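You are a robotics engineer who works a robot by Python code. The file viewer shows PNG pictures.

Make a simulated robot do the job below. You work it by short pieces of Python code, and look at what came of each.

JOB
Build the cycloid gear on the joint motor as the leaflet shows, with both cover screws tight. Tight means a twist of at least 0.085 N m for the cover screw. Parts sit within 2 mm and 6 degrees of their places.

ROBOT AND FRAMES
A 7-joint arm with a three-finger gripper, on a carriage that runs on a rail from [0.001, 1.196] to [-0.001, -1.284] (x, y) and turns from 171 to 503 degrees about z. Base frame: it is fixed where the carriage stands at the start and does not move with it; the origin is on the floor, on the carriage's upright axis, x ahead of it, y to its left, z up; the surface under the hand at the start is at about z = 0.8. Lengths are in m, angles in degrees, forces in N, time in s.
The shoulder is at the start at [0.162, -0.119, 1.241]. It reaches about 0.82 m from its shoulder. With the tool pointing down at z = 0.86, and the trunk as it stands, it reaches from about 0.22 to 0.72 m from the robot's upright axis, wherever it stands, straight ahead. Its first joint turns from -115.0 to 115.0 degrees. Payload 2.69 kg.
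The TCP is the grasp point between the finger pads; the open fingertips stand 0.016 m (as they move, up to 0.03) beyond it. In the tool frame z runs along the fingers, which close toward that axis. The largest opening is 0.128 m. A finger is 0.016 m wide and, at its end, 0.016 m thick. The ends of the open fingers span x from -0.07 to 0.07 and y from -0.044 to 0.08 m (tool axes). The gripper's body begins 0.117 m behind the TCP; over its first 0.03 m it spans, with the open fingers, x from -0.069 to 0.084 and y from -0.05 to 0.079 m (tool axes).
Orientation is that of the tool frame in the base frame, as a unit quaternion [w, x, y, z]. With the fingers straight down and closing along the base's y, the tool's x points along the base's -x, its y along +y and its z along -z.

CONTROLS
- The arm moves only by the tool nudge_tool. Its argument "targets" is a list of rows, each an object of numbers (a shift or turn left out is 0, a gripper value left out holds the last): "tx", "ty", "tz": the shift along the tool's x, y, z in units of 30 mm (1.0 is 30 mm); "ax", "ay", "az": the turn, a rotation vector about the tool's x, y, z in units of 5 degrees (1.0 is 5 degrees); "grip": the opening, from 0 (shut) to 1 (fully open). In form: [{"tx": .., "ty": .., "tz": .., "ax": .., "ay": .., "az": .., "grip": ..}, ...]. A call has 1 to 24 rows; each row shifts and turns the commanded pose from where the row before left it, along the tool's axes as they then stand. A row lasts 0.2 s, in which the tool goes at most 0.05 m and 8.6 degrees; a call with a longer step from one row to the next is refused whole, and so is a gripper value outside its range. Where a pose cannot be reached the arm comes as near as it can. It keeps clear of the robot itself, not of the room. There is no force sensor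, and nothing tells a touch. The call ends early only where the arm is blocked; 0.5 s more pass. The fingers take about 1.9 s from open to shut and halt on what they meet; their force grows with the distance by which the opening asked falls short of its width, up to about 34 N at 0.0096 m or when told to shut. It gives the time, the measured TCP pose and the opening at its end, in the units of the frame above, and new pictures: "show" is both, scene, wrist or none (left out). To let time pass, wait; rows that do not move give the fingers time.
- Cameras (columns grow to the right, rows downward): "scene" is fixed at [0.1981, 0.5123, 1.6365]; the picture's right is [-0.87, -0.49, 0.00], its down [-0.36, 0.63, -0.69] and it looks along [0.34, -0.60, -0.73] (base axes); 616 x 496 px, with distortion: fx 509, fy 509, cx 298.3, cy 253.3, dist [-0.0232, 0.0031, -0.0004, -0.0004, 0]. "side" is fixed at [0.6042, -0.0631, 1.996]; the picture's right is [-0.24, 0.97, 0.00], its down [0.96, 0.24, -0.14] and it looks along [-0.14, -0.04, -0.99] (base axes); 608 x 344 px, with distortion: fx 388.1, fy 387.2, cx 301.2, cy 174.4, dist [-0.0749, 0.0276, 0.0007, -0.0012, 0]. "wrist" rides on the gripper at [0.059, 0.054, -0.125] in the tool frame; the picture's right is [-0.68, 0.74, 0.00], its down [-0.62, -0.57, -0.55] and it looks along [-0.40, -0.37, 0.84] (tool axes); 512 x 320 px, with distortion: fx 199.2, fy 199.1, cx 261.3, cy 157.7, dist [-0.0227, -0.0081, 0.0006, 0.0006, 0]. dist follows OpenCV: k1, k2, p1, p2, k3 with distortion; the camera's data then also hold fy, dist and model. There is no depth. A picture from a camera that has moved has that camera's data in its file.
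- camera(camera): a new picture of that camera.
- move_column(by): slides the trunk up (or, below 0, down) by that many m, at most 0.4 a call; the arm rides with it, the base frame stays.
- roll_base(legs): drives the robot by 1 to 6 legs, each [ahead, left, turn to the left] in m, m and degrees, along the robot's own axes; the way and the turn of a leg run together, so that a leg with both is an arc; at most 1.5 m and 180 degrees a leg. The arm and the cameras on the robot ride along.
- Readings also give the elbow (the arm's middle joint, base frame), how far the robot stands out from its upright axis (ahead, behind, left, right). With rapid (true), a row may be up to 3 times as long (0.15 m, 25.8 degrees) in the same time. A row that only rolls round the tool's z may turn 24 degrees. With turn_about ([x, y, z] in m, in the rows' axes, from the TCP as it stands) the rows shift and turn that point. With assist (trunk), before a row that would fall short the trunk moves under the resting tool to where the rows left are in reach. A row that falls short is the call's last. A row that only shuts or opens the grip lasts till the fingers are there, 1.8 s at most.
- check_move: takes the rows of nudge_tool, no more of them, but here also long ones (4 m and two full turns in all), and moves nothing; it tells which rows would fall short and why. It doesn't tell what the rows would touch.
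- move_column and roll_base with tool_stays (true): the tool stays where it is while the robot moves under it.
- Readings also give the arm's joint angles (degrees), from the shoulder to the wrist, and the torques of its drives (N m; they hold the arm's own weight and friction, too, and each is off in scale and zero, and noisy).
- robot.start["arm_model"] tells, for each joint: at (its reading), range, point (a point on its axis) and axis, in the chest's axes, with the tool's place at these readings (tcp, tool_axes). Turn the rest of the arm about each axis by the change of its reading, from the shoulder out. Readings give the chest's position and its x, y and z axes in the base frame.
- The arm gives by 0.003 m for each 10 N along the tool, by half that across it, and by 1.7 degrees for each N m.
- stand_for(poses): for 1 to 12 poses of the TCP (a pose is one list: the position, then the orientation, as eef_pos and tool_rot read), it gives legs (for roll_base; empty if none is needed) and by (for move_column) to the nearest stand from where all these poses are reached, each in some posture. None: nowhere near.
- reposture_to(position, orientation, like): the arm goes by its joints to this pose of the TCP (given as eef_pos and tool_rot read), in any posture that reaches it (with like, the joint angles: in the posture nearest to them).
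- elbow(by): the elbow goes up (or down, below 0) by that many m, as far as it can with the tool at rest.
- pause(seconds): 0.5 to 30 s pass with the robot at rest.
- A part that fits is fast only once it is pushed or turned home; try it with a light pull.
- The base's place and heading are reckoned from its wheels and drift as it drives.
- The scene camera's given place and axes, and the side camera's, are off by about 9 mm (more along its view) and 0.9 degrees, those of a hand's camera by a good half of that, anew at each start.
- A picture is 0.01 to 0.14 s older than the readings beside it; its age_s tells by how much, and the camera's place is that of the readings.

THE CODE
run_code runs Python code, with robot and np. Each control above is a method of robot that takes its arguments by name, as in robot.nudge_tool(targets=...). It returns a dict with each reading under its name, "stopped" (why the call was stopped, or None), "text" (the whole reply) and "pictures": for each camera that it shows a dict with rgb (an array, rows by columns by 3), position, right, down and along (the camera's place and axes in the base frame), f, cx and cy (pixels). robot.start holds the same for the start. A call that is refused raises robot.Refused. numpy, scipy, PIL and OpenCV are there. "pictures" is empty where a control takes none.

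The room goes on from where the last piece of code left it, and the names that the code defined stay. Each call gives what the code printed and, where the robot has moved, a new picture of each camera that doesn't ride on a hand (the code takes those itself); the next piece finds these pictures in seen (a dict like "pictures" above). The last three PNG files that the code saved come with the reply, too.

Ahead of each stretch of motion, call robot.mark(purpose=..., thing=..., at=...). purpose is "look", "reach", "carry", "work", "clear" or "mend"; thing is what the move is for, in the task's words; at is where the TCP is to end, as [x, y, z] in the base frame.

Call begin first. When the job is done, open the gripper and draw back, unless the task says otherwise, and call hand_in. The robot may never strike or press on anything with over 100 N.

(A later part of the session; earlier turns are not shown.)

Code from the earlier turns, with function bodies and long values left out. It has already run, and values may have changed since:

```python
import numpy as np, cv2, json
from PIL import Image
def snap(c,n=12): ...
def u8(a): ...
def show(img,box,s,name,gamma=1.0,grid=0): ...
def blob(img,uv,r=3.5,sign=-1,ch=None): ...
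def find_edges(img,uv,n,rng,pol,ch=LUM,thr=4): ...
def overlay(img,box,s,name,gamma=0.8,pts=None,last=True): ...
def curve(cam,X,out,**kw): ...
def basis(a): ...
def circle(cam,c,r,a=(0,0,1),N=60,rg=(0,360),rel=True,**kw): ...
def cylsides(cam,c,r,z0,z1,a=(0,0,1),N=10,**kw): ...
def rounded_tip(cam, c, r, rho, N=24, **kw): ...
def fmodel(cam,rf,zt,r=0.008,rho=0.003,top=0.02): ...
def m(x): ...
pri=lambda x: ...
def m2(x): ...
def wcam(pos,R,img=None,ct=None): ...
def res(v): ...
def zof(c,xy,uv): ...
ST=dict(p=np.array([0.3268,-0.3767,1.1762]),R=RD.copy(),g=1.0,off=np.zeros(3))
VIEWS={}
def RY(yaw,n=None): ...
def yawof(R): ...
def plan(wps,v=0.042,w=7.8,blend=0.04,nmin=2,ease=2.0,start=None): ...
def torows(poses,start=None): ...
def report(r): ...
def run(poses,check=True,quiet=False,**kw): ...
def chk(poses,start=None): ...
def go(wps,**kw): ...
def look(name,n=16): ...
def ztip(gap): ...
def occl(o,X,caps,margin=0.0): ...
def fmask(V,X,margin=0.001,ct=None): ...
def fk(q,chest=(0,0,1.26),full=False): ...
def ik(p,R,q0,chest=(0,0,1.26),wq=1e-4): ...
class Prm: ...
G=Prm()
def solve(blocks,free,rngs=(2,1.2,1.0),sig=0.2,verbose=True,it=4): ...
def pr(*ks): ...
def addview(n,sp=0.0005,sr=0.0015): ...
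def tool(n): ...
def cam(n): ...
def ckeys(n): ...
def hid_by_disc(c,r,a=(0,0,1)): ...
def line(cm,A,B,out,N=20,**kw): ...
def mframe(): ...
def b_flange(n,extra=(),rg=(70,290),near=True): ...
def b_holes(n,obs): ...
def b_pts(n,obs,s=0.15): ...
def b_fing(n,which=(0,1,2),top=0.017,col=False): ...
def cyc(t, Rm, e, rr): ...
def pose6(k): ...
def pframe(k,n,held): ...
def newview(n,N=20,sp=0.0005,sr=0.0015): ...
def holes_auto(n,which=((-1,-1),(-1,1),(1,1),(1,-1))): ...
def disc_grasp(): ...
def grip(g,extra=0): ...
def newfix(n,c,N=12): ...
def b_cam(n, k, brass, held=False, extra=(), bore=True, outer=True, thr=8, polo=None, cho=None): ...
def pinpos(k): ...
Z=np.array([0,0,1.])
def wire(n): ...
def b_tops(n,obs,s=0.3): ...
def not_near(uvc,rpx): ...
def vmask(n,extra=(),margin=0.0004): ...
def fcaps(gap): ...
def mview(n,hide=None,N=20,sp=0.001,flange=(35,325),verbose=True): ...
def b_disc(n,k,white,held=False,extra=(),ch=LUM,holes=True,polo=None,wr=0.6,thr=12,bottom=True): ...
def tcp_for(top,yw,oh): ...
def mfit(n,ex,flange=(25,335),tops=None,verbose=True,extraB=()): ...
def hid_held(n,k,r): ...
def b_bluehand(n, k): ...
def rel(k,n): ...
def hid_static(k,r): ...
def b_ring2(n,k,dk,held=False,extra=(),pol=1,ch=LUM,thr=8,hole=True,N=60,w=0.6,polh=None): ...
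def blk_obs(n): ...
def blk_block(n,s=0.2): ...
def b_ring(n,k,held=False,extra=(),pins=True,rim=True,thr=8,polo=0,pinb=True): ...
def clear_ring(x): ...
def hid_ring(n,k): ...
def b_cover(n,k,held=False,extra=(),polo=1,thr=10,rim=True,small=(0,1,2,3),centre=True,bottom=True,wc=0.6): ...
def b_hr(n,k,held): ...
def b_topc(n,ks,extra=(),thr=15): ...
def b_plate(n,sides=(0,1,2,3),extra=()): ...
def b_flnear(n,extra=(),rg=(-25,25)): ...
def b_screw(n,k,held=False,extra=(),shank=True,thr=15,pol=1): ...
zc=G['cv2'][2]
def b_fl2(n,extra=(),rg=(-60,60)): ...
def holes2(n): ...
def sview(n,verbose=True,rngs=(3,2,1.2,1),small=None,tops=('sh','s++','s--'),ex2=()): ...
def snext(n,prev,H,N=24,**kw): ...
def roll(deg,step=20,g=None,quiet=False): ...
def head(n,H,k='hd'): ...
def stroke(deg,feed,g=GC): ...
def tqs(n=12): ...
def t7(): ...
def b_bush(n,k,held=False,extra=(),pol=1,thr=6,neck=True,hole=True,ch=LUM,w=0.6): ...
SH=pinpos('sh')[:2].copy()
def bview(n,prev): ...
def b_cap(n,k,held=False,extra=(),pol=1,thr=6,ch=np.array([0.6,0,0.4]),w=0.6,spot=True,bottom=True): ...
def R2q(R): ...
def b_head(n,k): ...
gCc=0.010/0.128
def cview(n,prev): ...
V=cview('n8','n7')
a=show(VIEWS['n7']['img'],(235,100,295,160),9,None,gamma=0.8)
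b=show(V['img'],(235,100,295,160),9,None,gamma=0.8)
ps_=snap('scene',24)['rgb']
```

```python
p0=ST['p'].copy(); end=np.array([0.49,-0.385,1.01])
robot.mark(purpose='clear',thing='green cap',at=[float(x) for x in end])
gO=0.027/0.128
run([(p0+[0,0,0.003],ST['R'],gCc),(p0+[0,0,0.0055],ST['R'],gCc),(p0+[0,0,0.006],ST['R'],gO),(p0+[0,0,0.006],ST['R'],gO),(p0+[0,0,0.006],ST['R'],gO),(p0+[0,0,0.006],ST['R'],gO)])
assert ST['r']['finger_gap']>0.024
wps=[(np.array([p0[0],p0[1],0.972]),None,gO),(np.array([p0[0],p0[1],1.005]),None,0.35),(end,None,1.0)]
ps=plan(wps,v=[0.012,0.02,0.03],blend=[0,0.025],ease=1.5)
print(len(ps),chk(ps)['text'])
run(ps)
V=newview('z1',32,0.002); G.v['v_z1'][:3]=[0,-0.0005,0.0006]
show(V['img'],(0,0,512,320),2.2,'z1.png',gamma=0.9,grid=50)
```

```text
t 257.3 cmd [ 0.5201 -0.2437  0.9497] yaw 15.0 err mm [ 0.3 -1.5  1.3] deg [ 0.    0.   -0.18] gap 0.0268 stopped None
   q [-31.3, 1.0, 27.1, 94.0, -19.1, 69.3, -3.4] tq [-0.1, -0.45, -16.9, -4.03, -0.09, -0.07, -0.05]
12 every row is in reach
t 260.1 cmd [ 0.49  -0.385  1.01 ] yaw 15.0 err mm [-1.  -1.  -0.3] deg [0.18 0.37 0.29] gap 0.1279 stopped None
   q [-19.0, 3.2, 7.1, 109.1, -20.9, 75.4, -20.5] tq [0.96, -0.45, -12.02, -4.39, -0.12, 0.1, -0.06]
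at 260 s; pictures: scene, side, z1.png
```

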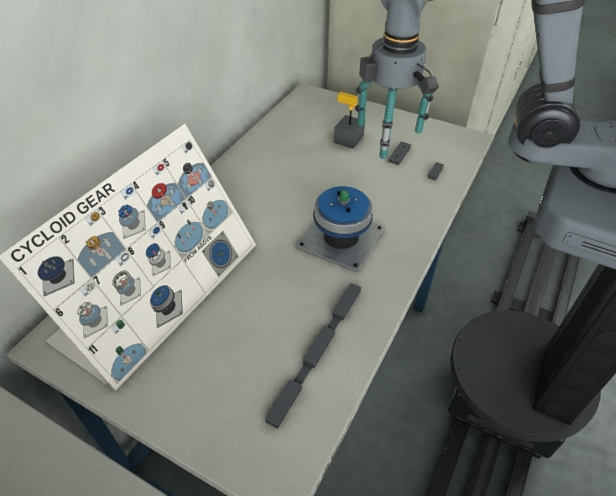

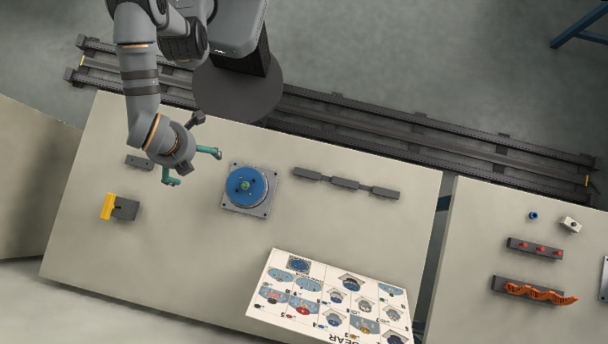

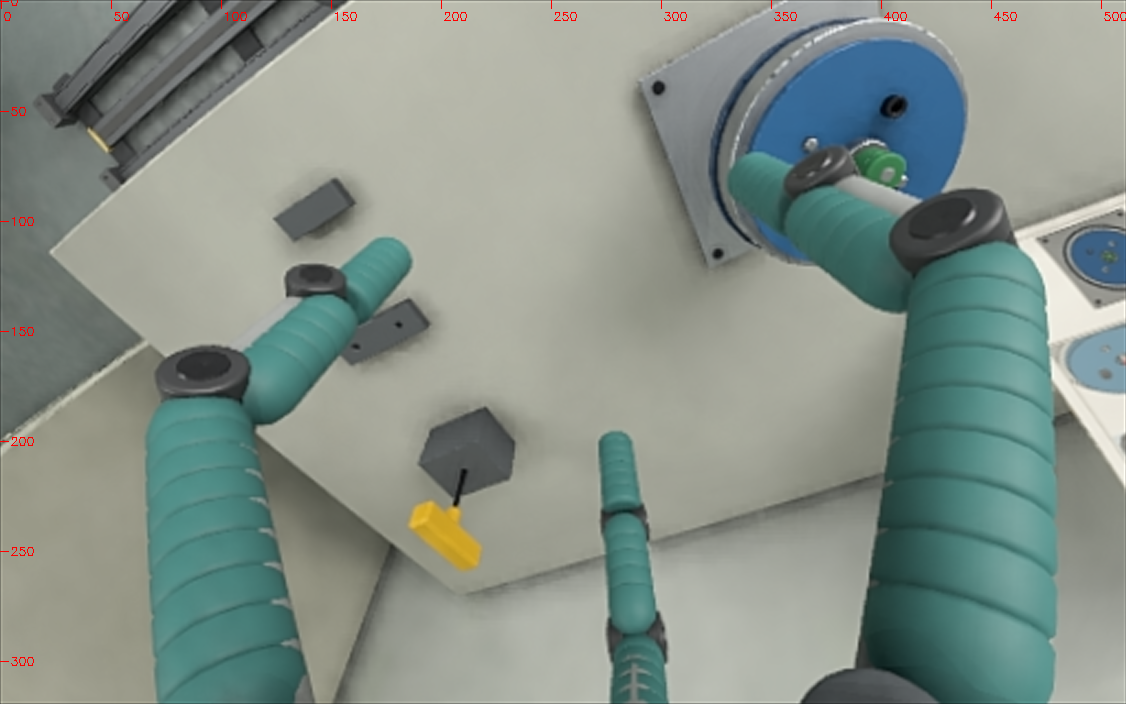

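```python
n='z1'
h=holes2(n); ob=blk_obs(n); print(h,ob)
solve([b_holes(n,h),b_pts(n,ob)],['v_'+n],rngs=(3,2,1)); sview(n,tops=('s--',)); solve(VIEWS[n]['B']+[b_pts(n,ob)],['v_'+n],rngs=(1.2,1))
G.add('cp2',[SH[0],SH[1],zc+0.0246,0,0,0],[.0002,.0002,.003,.003,.003,1e-4])
solve([b_cap(n,'cp2',spot=False,bottom=False,pol=-1,ch=np.array([0,0.7,-0.7]))],['cp2'],rngs=(2,1.2,1))
print('cap top above cover',np.round((G['cp2'][:3]-[SH[0],SH[1],zc])*1000,2),'expected',9.3+15.3)
a=overlay(VIEWS[n]['img'],(370,45,430,105),9,None)
sc=snap('scene',32)['rgb']; b=show(sc,(295,175,395,275),5.4,None,gamma=0.9)
Image.fromarray(np.hstack([a,b[:540,:540]])).save('z2.png')
sd_=snap('side',16)['rgb']
s0=robot.start['pictures']
top=np.hstack([u8(np.asarray(s0['scene']['rgb'],float)),u8(np.asarray(sc,float))])
bot=np.hstack([u8(np.asarray(s0['side']['rgb'],float)),u8(np.asarray(sd_,float))]); bot=np.pad(bot,((0,0),(0,top.shape[1]-bot.shape[1]),(0,0)))
Image.fromarray(np.vstack([top,bot])).save('z3.png')
```

```text
{(-1, -1): array([298.8427,  39.6267]), (1, -1): array([325.8867, 114.9005])} {'blk2': array([180.805 , 147.1488])}
blocks n:med px 4:0.04 2:0.05
blocks n:med px 34:0.14 12:0.49 48:0.24 5:0.17 4:0.08
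   v_z1 [-1.25  0.34 -0.03 -0.01 -0.32  1.42] +- [0.26 0.27 0.25 1.27 1.18 1.05]
blocks n:med px 34:0.18 11:0.58 48:0.23 5:0.18 4:0.08 2:0.13
blocks n:med px 26:0.23
cap top above cover [-0.4   0.37 26.56] expected 24.6
at 260 s; pictures: z2.png, z3.png
```

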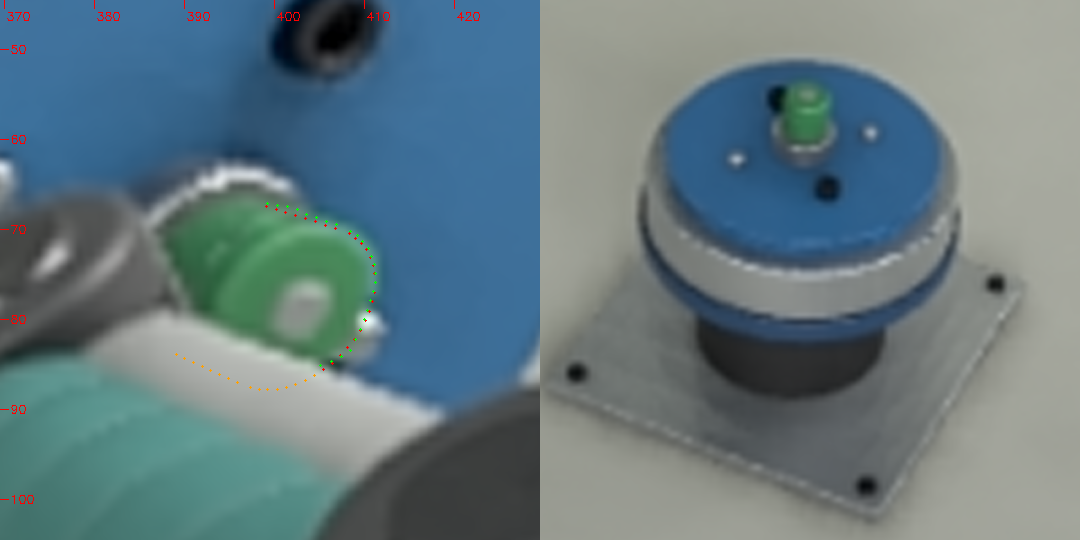

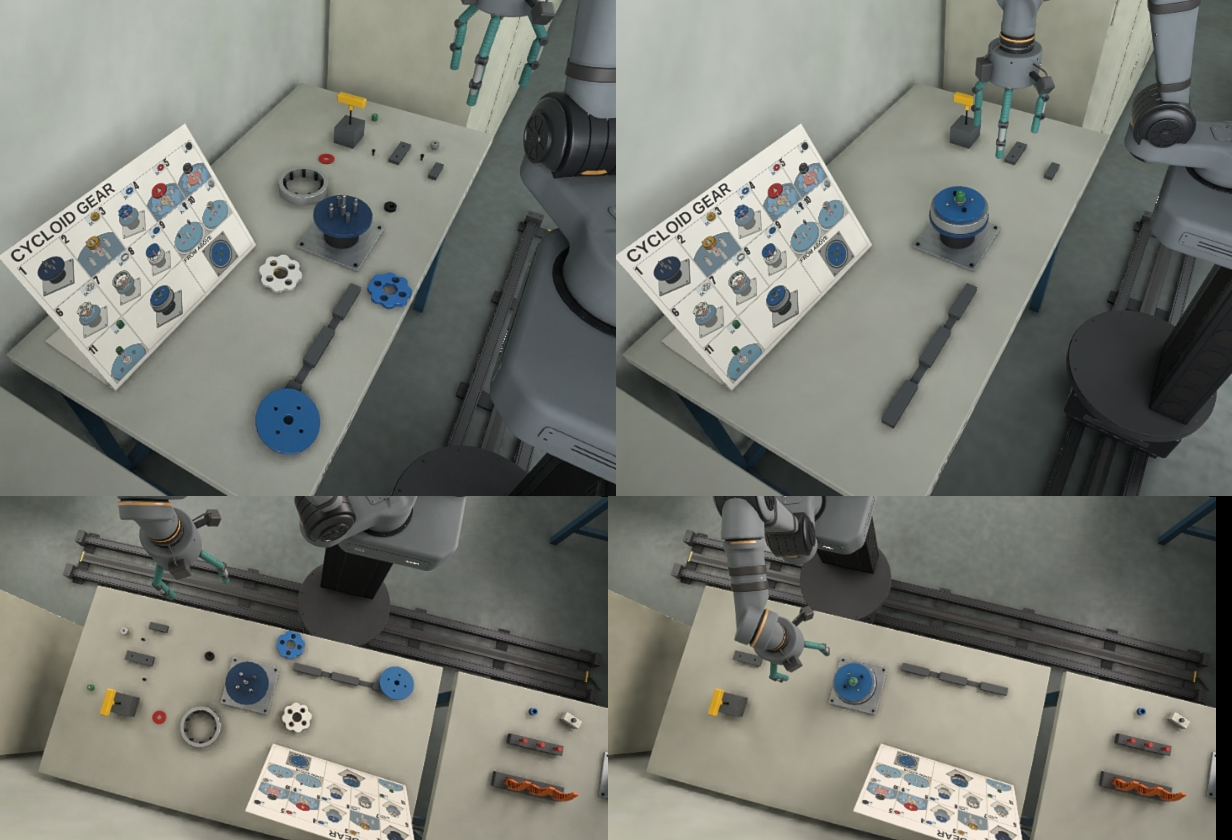

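```python
CH=[0.6,0,0.4]
# height of the top spot while the cap stood on the table, relative to the fitted cap top
for k,key in (('i1','cp0'),('i2','cp0'),('n1','cp1'),('n2','cp1')):
    cm=cam(k); X=G[key][:3]; uv=blob(cm.img,cm.proj(X+Z*0.0008),4.2,sign=1,ch=CH)
    zs=np.linspace(-0.004,0.004,161); e=[np.linalg.norm(cm.proj(X+Z*z)-uv) for z in zs]; print(k,'spot above top mm',round(zs[np.argmin(e)]*1000,2),'res px',round(min(e),2))
n='z1'; cm=cam(n)
ax=np.array([SH[0],SH[1],zc])
uv=blob(cm.img,np.array([403.2,78.6]),4.6,sign=1,ch=CH); zs=np.linspace(0.02,0.032,241); e=[np.linalg.norm(cm.proj(ax+Z*z)-uv) for z in zs]; print('z1 spot',uv,'height',round(zs[np.argmin(e)]*1000,2),'res',round(min(e),2))
G.add('hdz',G['hdh2'].copy(),[.002,.002,.00005]); solve([b_head(n,'hdz')],['hdz'],rngs=(2,1.2,1)); print('screw 2 seen off by mm',np.round((G['hdz']-G['hdh2'])*1000,2))
pts=[]
for c,r in ((ax+Z*0.0093,0.0123),(ax+Z*0.0093,0.0088),(ax+Z*0.0246,0.0088),(ax+Z*0.0256,0.003)):
    pts.append(circle(cm,c,r,N=48)['uv'])
a=overlay(cm.img,(375,52,420,97),13,None,pts=pts,last=False)
# the fixed scene camera, tied to the screw head and studs in the same picture
cs=newfix('zs','scene',48); cm=cam('zs')
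ref={'h2':(G['hdh2']-Z*0.0028,-1,3.5),'s1':(pinpos('s++')+Z*0.036,1,3),'s2':(pinpos('s--')+Z*0.036,1,3)}
offs=[]
for kk,(X,sg,r) in ref.items():
    u0=cm.proj(X); u=blob(cm.img,u0,r,sign=sg); offs.append(u-u0); print(kk,np.round(u-u0,2))
off=np.mean(offs,0); u=blob(cm.img,cm.proj(ax+Z*0.0256)+off,2.8,sign=1,ch=CH)
e=[np.linalg.norm(cm.proj(ax+Z*z)+off-u) for z in zs]; print('scene spot height',round(zs[np.argmin(e)]*1000,2),'res',round(min(e),2))
pts=[circle(cm,c,r,N=24)['uv']+off for c,r in ((ax+Z*0.0093,0.0123),(ax+Z*0.0246,0.0088))]
b=overlay(cm.img,(329,183,359,213),19.5,None,pts=pts,last=False)
Image.fromarray(np.hstack([a,b[:a.shape[0]]])).save('z4.png')
```

```text
i1 spot above top mm 0.9 res px 0.16
i2 spot above top mm 1.5 res px 0.08
n1 spot above top mm 1.2 res px 0.26
n2 spot above top mm 0.0 res px 0.24
z1 spot [403.2394  78.4693] height 27.85 res 1.47
blocks n:med px 48:0.17
screw 2 seen off by mm [-0.36  0.45  0.  ]
h2 [-0.02 -0.03]
s1 [0.14 0.29]
s2 [0.28 0.31]
scene spot height 25.4 res 0.16
at 260 s; pictures: z4.png
```

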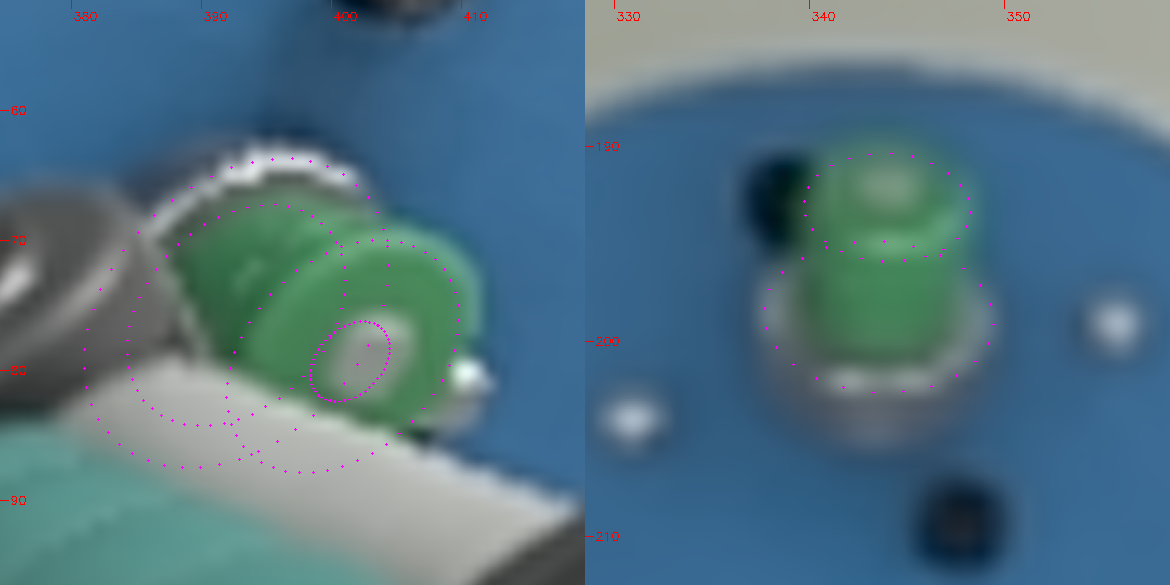

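```python
n='z1'
import PIL.ImageDraw as ImageDraw
mimg=Image.new('L',(512,320),255); dr=ImageDraw.Draw(mimg)
dr.polygon([(326,78),(333,66),(347,66),(360,70),(372,62),(386,63),(391,77),(420,88),(446,83),(462,100),(482,140),(490,320),(380,320),(400,150),(360,122),(335,98)],fill=0)
MK=np.array(mimg)>0
def free_px(cm,X):
    uv=np.round(cm.proj(X)).astype(int); ok=(uv[:,0]>=0)&(uv[:,0]<512)&(uv[:,1]>=0)&(uv[:,1]<320); ok[ok]&=MK[uv[ok,1],uv[ok,0]]; return ok
G.add('hdz',G['hdh2'].copy(),[1e-5]*3)
B=[b_cover(n,'cv2',polo=0,centre=False,small=(),bottom=False,extra=[free_px]),b_head(n,'hdz'),b_fl2(n),b_plate(n),b_holes(n,h),b_pts(n,ob)]
solve(B,['v_'+n],rngs=(2,1.2,1)); pr('v_'+n)
cm=cam(n)
G.add('hdz2',G['hdh2'].copy(),[.002,.002,.00005]); solve([b_head(n,'hdz2')],['hdz2'],rngs=(2,1.2,1)); dh=G['hdz2']-G['hdh2']; print('screw 2 off',np.round(dh*1000,2))
uvw=blob(cm.img,np.array([403.2,78.6]),4.6,sign=1,ch=CH); offw=cm.proj(G['hdz2'])-cm.proj(G['hdh2'])
newfix('zd','side',64); cd_=cam('zd'); offs=[]
ref={'h1':(G['hdh1']-Z*0.002,-1,2.6),'h2':(G['hdh2']-Z*0.002,-1,2.6),'s1':(pinpos('s++')+Z*0.036,1,2.4),'s2':(pinpos('s--')+Z*0.036,1,2.4)}
for kk,(X,sg,r) in ref.items():
    u0=cd_.proj(X); u=blob(cd_.img,u0,r,sign=sg); offs.append(u-u0); print(kk,np.round(u-u0,2))
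offd=np.mean(offs,0); ud=blob(cd_.img,cd_.proj(ax+Z*0.0256)+offd,2.0,sign=1,ch=CH); print('side spot off px',np.round(ud-offd-cd_.proj(ax+Z*0.0256),2))
cs_=cam('zs'); us=blob(cs_.img,cs_.proj(ax+Z*0.0256)+off,2.8,sign=1,ch=CH)
from scipy.optimize import least_squares
f=lambda X:np.r_[(cm.proj(X)+offw-uvw)/0.3,(cs_.proj(X)+off-us)/0.15,(cd_.proj(X)+offd-ud)/0.15]
r=least_squares(f,ax+Z*0.0256,x_scale=1e-3); print('spot mm',np.round((r.x-ax)*1000,2),'expected 0 0 25.6; res',np.round(r.fun,1),'sd',np.round(np.sqrt(np.diag(np.linalg.inv(r.jac.T@r.jac)))*1000,2))
pts=[circle(cm,c,r_,N=48)['uv']+offw for c,r_ in ((ax+Z*0.0093,0.0123),(ax+Z*0.0093,0.0088),(ax+Z*0.0246,0.0088),(ax+Z*0.0256,0.003))]
a=overlay(cm.img,(375,52,420,97),13,None,pts=pts,last=False)
c=np.round(cd_.proj(ax)).astype(int); b=show(cd_.img,(c[0]-15,c[1]-15,c[0]+15,c[1]+15),19.5,None)
Image.fromarray(np.hstack([a,b[:a.shape[0]]])).save('z5.png')
```

```text
blocks n:med px 33:0.50 48:0.17 48:0.19 5:0.21 4:0.11 2:0.07
   v_z1 [-0.84 -0.01 -0.69  1.77  0.5   1.41] +- [0.21 0.24 0.18 1.06 1.03 0.75]
blocks n:med px 48:0.16
screw 2 off [-0.13  0.13  0.  ]
h1 [ 0.3  -0.07]
h2 [-0.02  0.19]
s1 [ 0.11 -0.04]
s2 [0.38 0.04]
side spot off px [-0.43 -0.12]
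spot mm [-0.37  0.38 26.53] expected 0 0 25.6; res [-1.6  0.1 -0.3 -1.8  3.7 -0.1] sd [0.21 0.2  0.32]
at 260 s; pictures: z5.png
```

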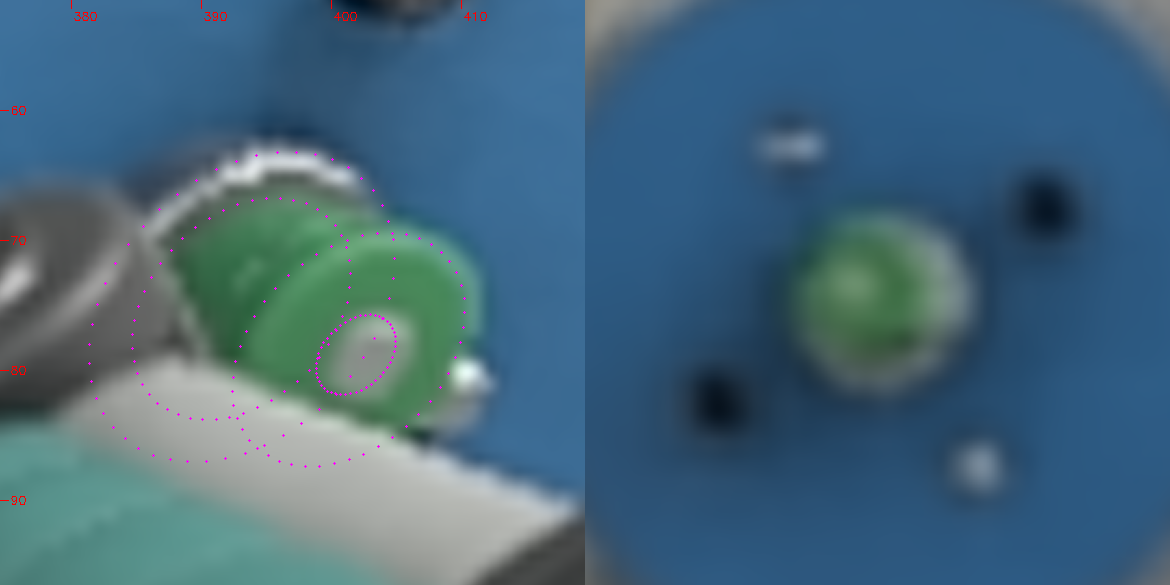

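Request:
hand_in()

```text
Handed in.
```

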